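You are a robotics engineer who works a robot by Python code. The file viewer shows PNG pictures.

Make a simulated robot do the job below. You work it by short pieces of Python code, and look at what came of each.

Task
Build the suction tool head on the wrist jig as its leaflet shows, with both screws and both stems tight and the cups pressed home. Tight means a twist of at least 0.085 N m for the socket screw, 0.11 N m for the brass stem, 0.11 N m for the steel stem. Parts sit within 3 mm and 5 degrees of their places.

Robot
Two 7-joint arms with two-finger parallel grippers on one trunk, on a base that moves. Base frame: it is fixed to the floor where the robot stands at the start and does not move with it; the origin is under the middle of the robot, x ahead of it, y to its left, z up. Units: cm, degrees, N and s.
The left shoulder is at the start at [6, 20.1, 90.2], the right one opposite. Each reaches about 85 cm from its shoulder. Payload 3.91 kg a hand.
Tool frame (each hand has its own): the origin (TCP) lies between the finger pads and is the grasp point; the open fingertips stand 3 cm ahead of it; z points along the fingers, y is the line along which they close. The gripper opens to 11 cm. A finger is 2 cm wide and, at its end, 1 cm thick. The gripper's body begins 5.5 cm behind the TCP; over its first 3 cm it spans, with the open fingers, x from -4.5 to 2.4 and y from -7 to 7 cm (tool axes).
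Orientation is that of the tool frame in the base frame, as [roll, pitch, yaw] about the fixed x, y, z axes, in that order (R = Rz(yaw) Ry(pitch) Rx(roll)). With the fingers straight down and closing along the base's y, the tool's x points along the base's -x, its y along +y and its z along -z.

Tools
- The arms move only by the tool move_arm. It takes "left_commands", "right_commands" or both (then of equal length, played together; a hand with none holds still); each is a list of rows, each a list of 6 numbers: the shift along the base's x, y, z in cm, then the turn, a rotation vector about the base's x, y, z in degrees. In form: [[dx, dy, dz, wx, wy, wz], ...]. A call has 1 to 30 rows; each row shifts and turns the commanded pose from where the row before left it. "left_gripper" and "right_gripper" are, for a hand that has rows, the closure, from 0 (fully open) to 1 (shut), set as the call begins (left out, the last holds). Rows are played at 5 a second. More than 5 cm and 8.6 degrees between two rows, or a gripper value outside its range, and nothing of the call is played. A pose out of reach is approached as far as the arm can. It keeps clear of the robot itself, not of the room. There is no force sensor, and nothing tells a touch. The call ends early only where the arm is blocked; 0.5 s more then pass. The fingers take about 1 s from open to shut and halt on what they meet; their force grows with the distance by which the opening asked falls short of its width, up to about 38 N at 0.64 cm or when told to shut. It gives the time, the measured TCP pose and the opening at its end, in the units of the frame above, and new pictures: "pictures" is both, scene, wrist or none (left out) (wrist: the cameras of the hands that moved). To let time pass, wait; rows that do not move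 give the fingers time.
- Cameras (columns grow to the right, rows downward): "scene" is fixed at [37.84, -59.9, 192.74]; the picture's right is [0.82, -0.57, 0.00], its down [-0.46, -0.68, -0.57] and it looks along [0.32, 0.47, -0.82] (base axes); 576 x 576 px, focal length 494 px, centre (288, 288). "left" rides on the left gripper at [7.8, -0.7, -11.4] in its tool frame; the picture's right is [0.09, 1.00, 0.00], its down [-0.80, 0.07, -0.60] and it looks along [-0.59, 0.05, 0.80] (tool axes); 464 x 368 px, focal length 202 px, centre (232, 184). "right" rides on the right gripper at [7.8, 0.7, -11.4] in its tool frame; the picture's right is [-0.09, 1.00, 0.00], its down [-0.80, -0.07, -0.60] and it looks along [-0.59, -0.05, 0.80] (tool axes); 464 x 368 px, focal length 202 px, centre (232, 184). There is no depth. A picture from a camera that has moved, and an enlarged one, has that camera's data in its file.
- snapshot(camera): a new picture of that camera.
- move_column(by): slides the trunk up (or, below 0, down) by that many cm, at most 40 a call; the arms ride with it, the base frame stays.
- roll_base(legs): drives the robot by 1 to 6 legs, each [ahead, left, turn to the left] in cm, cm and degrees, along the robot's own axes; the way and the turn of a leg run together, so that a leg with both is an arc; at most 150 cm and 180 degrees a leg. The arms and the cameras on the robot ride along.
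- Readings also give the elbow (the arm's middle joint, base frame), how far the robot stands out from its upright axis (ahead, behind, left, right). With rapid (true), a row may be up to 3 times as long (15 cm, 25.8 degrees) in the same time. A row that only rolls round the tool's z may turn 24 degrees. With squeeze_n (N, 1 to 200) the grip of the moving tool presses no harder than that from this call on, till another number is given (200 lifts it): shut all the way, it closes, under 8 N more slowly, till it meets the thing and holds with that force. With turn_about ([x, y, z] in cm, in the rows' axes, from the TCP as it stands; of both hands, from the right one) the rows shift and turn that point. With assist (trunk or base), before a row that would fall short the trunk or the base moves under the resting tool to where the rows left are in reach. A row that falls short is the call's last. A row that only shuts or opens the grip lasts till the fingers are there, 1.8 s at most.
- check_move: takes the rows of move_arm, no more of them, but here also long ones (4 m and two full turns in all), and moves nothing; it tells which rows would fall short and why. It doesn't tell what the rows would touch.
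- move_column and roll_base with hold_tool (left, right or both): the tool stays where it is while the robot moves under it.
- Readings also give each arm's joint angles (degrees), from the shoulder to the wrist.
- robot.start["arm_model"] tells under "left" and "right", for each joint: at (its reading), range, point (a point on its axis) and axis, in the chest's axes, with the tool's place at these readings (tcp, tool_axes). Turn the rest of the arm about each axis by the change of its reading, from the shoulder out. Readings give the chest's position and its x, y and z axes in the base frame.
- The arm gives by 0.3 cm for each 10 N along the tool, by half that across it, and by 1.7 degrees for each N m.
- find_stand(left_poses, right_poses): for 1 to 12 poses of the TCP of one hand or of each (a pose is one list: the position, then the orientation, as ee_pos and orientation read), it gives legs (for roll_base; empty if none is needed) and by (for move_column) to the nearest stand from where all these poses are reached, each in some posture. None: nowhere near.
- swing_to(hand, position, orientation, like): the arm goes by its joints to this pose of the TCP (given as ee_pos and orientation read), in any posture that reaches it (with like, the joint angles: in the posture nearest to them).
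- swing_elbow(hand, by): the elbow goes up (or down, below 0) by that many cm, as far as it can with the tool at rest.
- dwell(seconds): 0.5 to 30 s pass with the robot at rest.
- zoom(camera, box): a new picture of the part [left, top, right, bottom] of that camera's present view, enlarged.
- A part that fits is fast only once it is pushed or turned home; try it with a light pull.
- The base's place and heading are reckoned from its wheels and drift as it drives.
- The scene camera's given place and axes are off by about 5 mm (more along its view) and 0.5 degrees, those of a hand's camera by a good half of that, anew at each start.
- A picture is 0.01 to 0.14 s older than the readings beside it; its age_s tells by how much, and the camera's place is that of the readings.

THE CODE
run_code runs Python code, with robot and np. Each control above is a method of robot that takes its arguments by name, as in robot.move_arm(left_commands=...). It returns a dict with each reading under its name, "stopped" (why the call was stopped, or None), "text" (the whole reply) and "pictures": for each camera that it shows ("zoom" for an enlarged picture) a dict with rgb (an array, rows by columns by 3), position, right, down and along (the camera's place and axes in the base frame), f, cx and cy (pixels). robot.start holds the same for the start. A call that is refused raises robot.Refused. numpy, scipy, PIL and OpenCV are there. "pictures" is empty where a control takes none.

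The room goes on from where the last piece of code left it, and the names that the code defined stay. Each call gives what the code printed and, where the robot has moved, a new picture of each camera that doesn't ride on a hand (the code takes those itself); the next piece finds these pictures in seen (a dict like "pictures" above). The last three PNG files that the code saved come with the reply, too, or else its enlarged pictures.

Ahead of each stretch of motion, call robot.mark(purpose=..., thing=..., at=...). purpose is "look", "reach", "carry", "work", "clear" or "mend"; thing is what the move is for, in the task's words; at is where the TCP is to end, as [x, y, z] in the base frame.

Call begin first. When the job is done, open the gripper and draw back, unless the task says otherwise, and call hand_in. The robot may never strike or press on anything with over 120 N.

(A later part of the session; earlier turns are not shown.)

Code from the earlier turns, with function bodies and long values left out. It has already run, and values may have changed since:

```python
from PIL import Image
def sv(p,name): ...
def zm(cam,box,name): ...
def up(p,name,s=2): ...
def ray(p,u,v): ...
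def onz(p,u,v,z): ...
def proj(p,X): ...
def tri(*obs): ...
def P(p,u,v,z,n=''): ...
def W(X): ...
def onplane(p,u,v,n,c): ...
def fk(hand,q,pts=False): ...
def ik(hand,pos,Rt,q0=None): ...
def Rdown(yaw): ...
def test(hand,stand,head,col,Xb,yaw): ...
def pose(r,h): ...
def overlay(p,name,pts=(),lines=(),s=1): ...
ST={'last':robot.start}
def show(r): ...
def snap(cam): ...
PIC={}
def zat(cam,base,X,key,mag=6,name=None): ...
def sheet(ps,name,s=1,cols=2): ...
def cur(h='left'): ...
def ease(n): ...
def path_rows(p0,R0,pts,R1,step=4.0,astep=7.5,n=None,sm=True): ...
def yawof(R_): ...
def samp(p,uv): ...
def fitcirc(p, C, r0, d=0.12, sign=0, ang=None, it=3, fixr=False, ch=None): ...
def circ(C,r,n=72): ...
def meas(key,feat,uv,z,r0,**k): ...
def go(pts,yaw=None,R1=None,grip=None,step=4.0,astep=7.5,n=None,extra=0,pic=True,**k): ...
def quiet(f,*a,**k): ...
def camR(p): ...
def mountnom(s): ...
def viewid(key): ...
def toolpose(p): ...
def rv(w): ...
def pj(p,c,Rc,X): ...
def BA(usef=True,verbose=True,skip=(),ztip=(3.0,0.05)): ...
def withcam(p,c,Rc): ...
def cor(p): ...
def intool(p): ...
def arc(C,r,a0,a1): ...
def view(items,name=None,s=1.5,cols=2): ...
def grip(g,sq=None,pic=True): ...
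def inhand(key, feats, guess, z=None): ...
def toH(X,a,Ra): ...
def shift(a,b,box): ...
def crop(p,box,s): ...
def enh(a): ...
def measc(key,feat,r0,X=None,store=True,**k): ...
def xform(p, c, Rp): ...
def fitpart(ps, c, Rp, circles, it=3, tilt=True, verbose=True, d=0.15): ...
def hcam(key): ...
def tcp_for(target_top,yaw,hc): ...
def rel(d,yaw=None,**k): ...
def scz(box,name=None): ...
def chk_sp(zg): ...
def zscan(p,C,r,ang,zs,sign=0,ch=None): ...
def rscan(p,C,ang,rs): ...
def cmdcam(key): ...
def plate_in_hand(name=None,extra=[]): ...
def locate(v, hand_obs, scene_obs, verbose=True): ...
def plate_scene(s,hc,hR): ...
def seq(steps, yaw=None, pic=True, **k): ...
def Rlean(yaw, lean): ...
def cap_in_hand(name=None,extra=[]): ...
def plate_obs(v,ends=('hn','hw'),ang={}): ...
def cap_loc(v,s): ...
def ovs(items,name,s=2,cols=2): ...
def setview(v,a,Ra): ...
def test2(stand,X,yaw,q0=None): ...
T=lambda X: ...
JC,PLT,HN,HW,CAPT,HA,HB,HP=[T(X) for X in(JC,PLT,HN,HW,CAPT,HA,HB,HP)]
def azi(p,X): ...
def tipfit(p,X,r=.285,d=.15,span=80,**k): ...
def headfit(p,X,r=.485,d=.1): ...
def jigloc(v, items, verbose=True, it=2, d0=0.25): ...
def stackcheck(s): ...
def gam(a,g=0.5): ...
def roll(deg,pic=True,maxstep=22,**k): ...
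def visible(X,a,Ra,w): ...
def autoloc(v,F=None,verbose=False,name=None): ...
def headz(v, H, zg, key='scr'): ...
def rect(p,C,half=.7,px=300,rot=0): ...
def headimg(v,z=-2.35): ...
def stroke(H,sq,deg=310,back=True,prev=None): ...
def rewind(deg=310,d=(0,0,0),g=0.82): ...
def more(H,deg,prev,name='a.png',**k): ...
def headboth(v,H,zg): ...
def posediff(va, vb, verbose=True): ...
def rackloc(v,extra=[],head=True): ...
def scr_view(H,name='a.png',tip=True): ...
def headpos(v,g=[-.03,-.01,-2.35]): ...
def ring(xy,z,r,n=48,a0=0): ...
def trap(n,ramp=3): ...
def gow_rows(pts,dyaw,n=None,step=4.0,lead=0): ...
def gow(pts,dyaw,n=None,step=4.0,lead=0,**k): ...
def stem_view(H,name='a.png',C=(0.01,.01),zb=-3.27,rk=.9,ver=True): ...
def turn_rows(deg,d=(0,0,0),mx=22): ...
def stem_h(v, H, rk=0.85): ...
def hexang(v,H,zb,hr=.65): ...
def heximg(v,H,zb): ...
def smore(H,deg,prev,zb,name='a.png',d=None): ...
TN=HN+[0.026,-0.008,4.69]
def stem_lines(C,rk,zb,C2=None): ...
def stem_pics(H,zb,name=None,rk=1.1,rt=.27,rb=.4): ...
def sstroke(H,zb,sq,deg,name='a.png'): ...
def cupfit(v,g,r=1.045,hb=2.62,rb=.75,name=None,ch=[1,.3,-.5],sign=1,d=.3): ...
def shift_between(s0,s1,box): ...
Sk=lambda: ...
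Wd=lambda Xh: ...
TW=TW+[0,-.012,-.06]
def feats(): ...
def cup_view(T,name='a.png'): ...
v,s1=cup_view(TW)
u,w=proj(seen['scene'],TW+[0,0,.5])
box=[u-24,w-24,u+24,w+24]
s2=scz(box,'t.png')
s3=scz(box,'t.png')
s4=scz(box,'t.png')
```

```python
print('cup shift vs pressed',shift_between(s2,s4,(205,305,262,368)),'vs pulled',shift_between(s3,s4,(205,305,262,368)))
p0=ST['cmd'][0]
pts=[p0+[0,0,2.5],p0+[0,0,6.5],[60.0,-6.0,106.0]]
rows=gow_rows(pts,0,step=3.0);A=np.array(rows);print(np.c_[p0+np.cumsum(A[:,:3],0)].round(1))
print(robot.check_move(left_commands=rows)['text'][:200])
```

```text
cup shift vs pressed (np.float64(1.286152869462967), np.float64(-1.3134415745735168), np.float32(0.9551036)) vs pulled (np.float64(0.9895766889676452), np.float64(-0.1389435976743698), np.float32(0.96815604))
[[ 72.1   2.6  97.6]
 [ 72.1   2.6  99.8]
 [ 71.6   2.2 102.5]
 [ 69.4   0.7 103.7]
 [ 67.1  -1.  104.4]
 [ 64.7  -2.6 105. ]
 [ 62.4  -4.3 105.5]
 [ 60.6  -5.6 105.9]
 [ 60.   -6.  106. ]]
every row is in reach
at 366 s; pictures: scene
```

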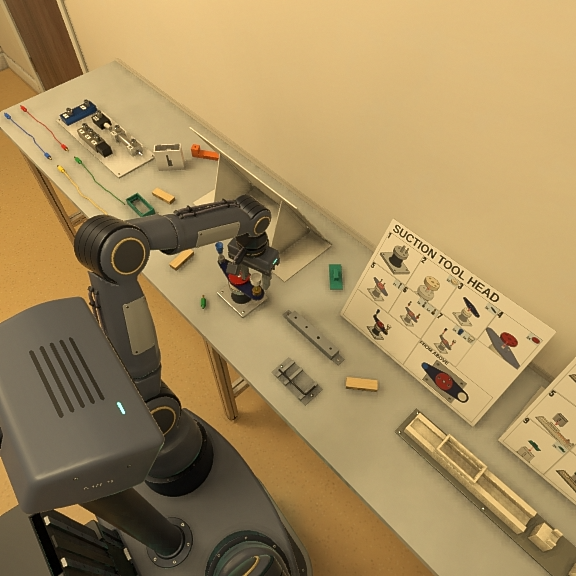

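```python
pts=[p0+[0,0,2.5],p0+[0,0,7.5],[61.0,19.0,107.5]]
robot.mark(purpose='clear',thing='suction tool head',at=[61.0,19.0,107.5])
r=gow(pts,-25,step=3.0,left_gripper=0.0) if False else gow(pts,-25,step=3.0)
VF=v=view([('wh',TW+[0,0,-1],5),('bl',TN+[0,0,-1],5),('cap',CAPT,5)],'a.png',1.8,2)
sf=scz([195,228,291,324],'b.png')
```

```text
t 369.1 stopped None L [60.96, 19.09, 107.6] [180.0, 0.2, -179.9] w 4.95 q [21.2, 3.2, -20.2, 80.2, -13.8, 83.3, -42.2] el [37.89, -2.25, 131.73]
  rows 11 err [-0.04  0.09  0.1 ] [ 0.  -0.2  0.1]
view L152
at 369 s; pictures: scene, a.png, b.png
```

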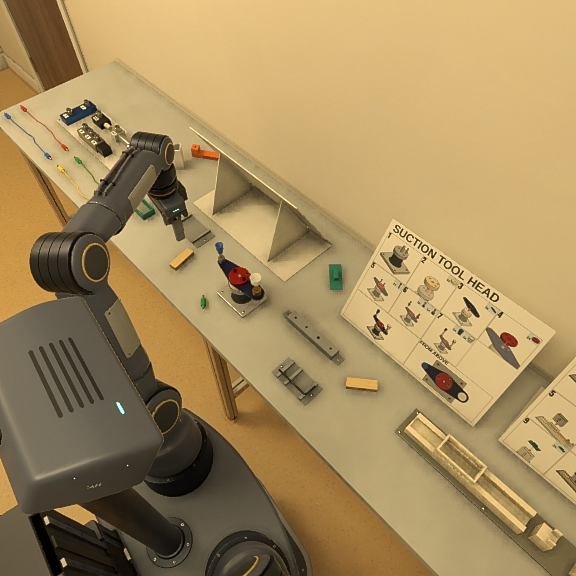

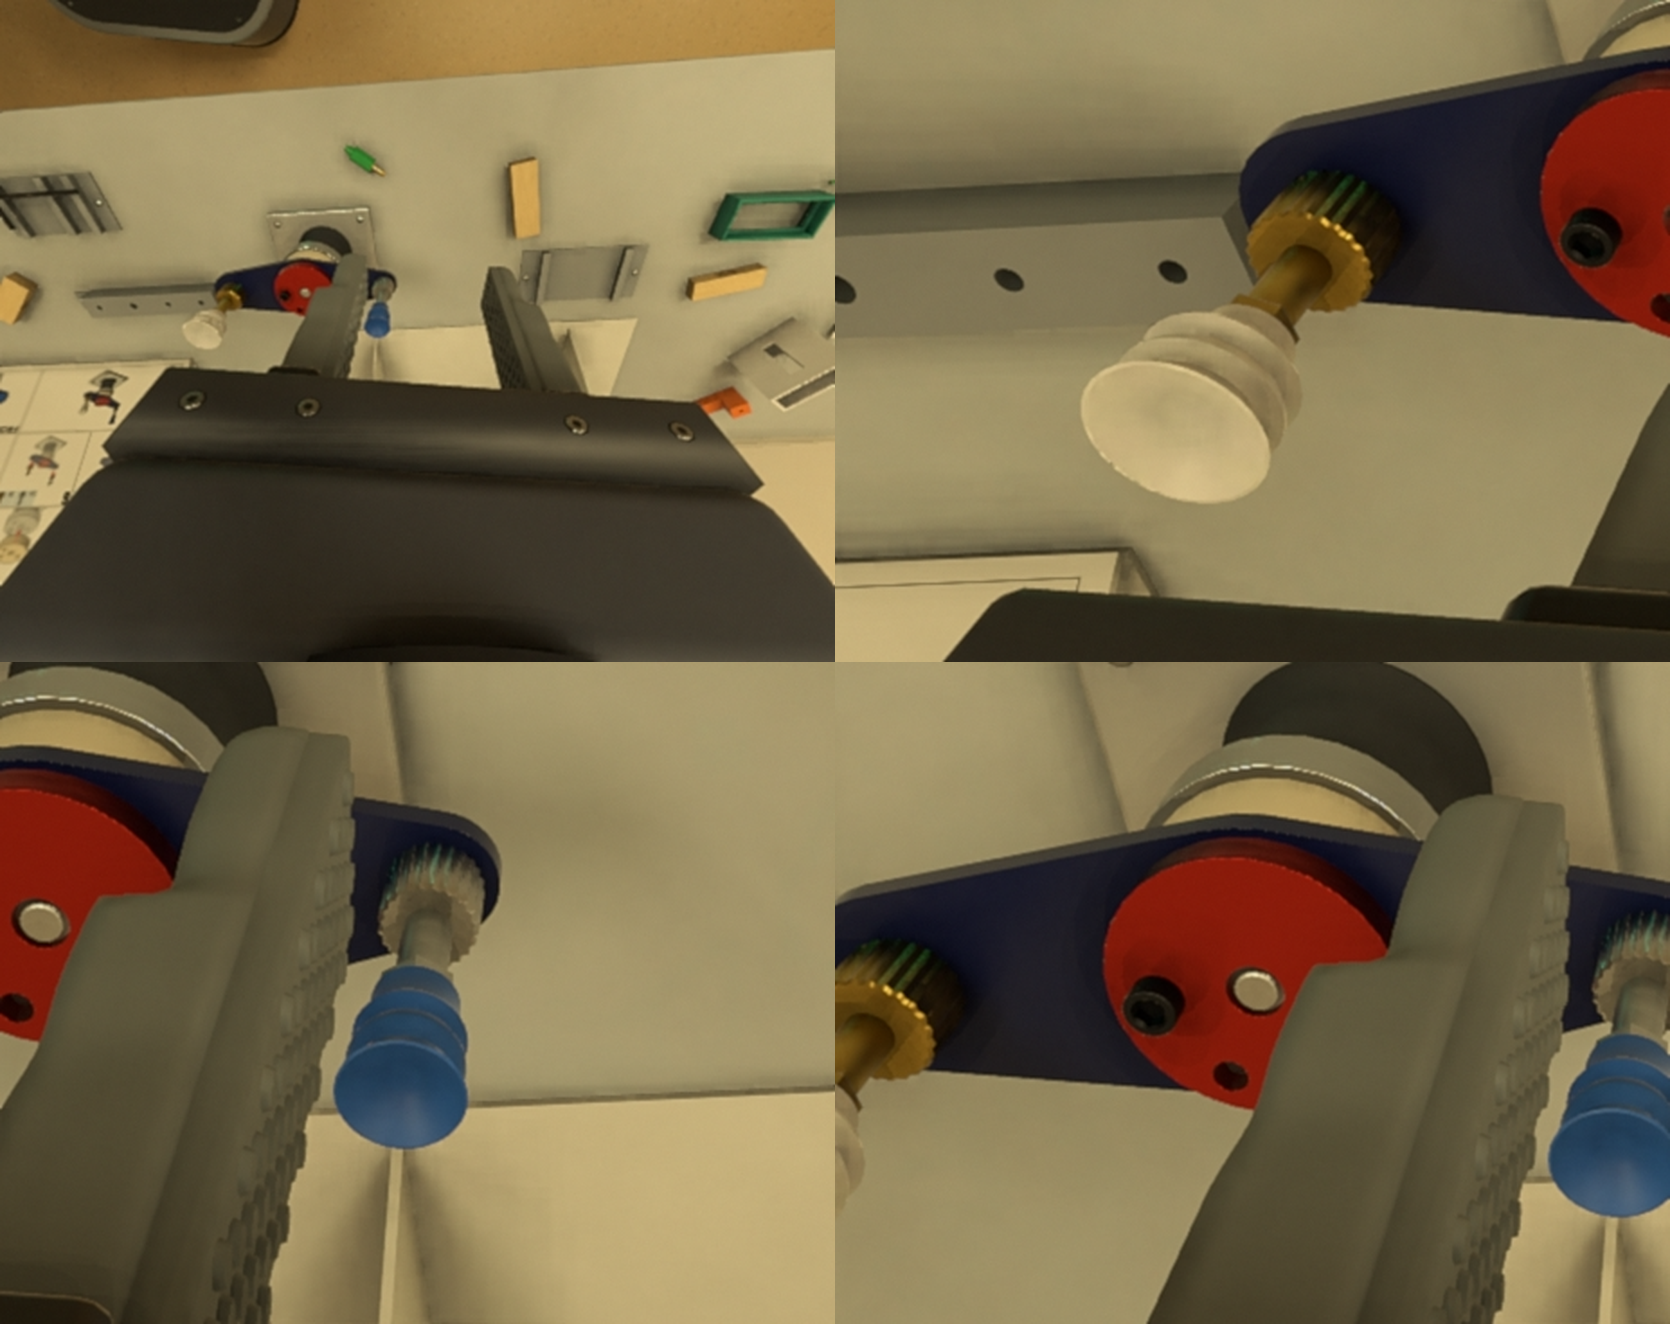

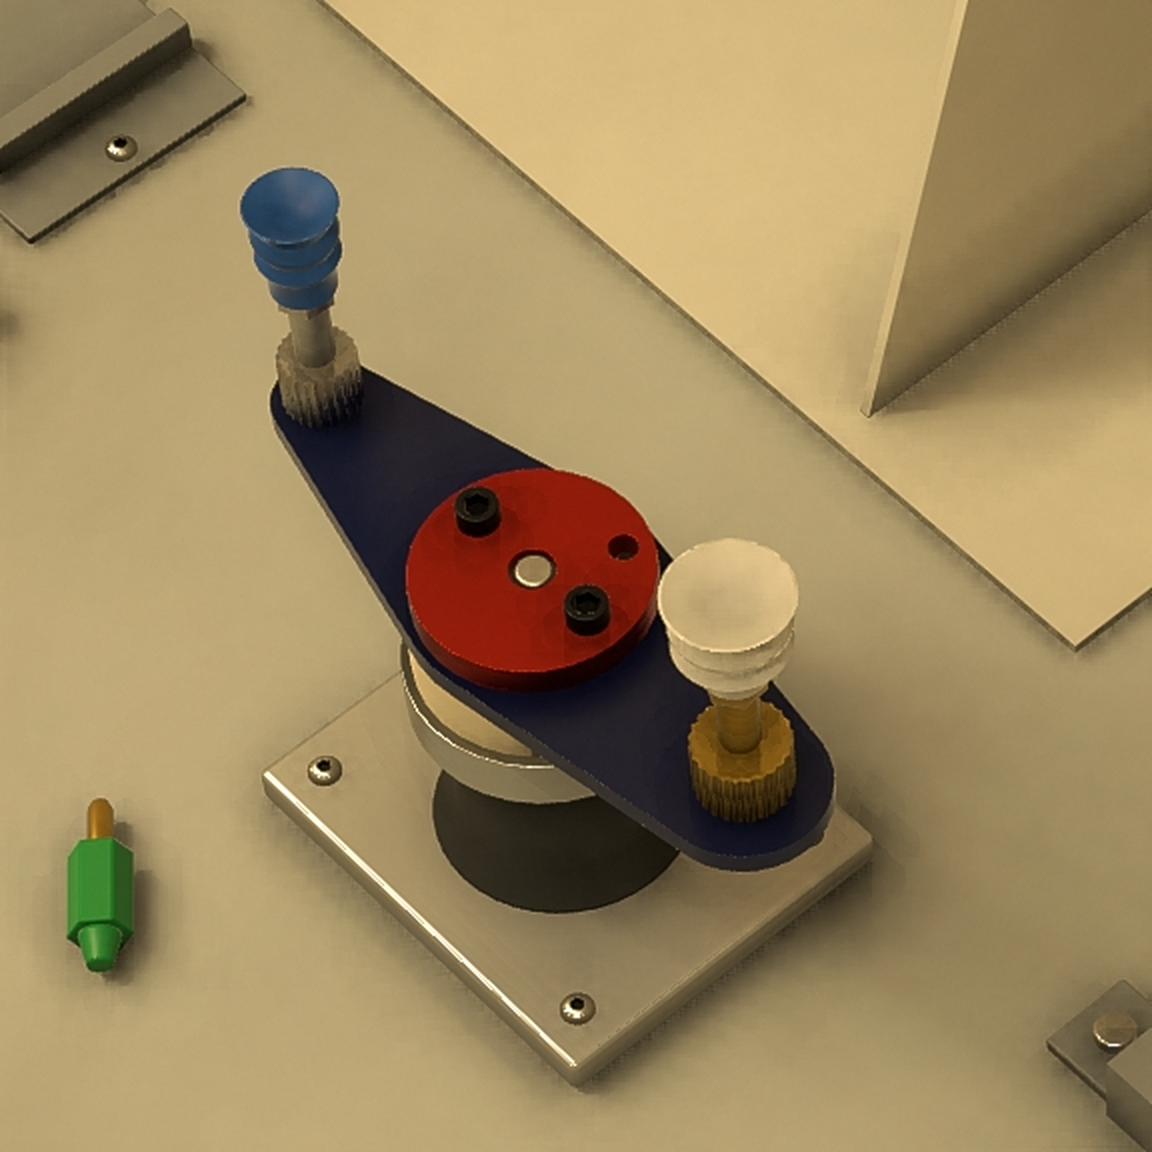

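```python
a,Ra=autoloc(VF)
pS=cor(sf)
for nm,T,r_,kw in(('bl',TN,1.045,dict(sign=0)),('wh',TW,1.418,dict(sign=0))):
    C=np.array([T[0],T[1],95.92]);p=cor(VF+nm)
    f=fitcirc(p,C,r_,d=.2,ang=azi(p,C)+180+np.arange(-90,91,4),fixr=True,**kw)
    g=fitcirc(pS,C,r_,d=.15,ang=azi(pS,C)+180+np.arange(-90,91,4),fixr=True,**kw)
    X,res=tri((p,*f['uv']),(pS,*g['uv']));print(nm,'lip rel. to barb tip',X-T,'z',round(X[2],2),np.round(res,3))
for H in (HA,HB):
    f=headfit(pS,H+[0,0,.6],d=.15);print('screw head vs seated place (scene)',f['C']-H-[0,0,.6],f['n'])
now=robot.snapshot(camera='scene')['pictures']['scene']['rgb'];st=robot.start['pictures']['scene']['rgb']
sheet([st,now],'a.png',1.6,2)
r=robot.zoom(camera='scene',box=[400,335,490,425]); Image.fromarray(r['pictures']['zoom']['rgb']).resize((900,900),Image.LANCZOS).save('b.png')
```

```text
bl lip rel. to barb tip [-0.008 -0.009  1.922] z 95.86 [0.04 0.04]
wh lip rel. to barb tip [0.031 0.048 1.847] z 95.81 [0.047 0.047]
screw head vs seated place (scene) [-0.058 -0.11  -0.   ] 40
screw head vs seated place (scene) [-0.044 -0.119 -0.   ] 38
at 369 s; pictures: a.png, b.png
```

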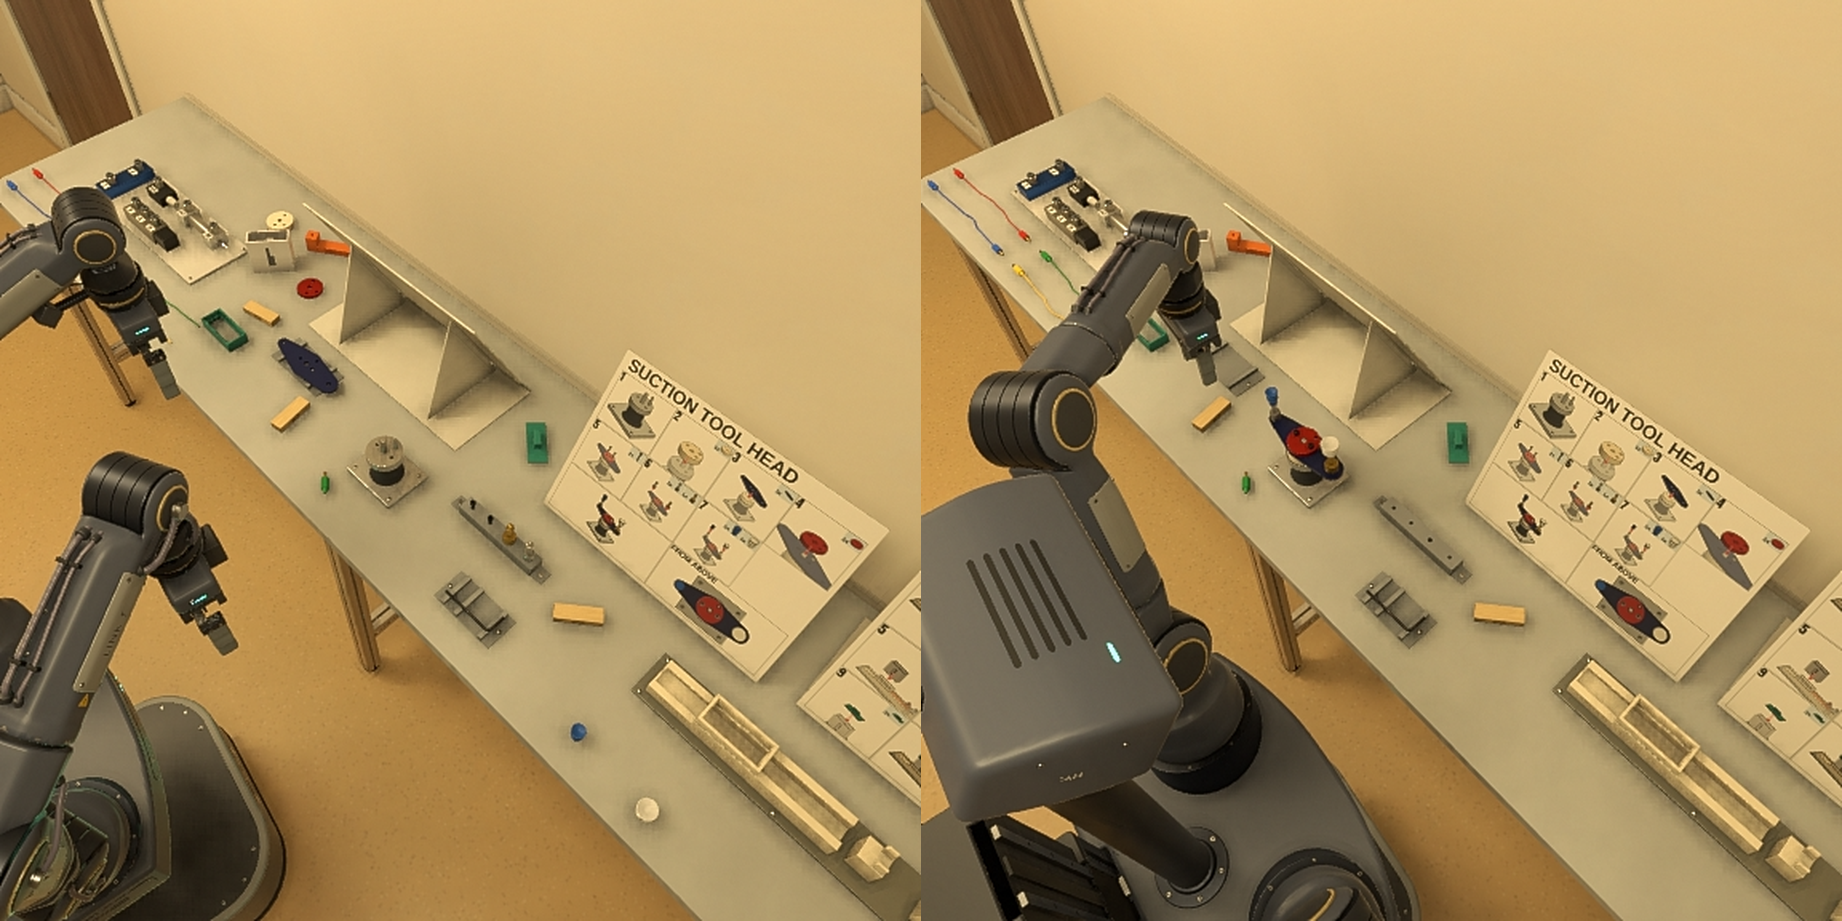

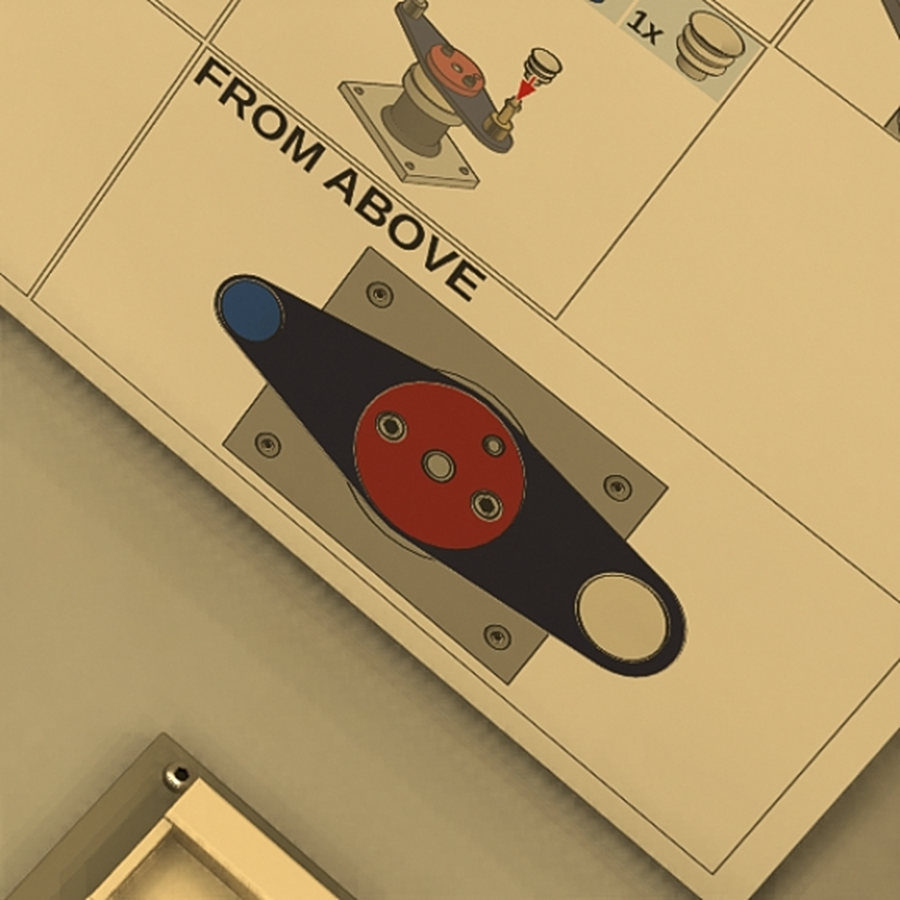

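Request:
hand_in()

```text
Handed in.
```

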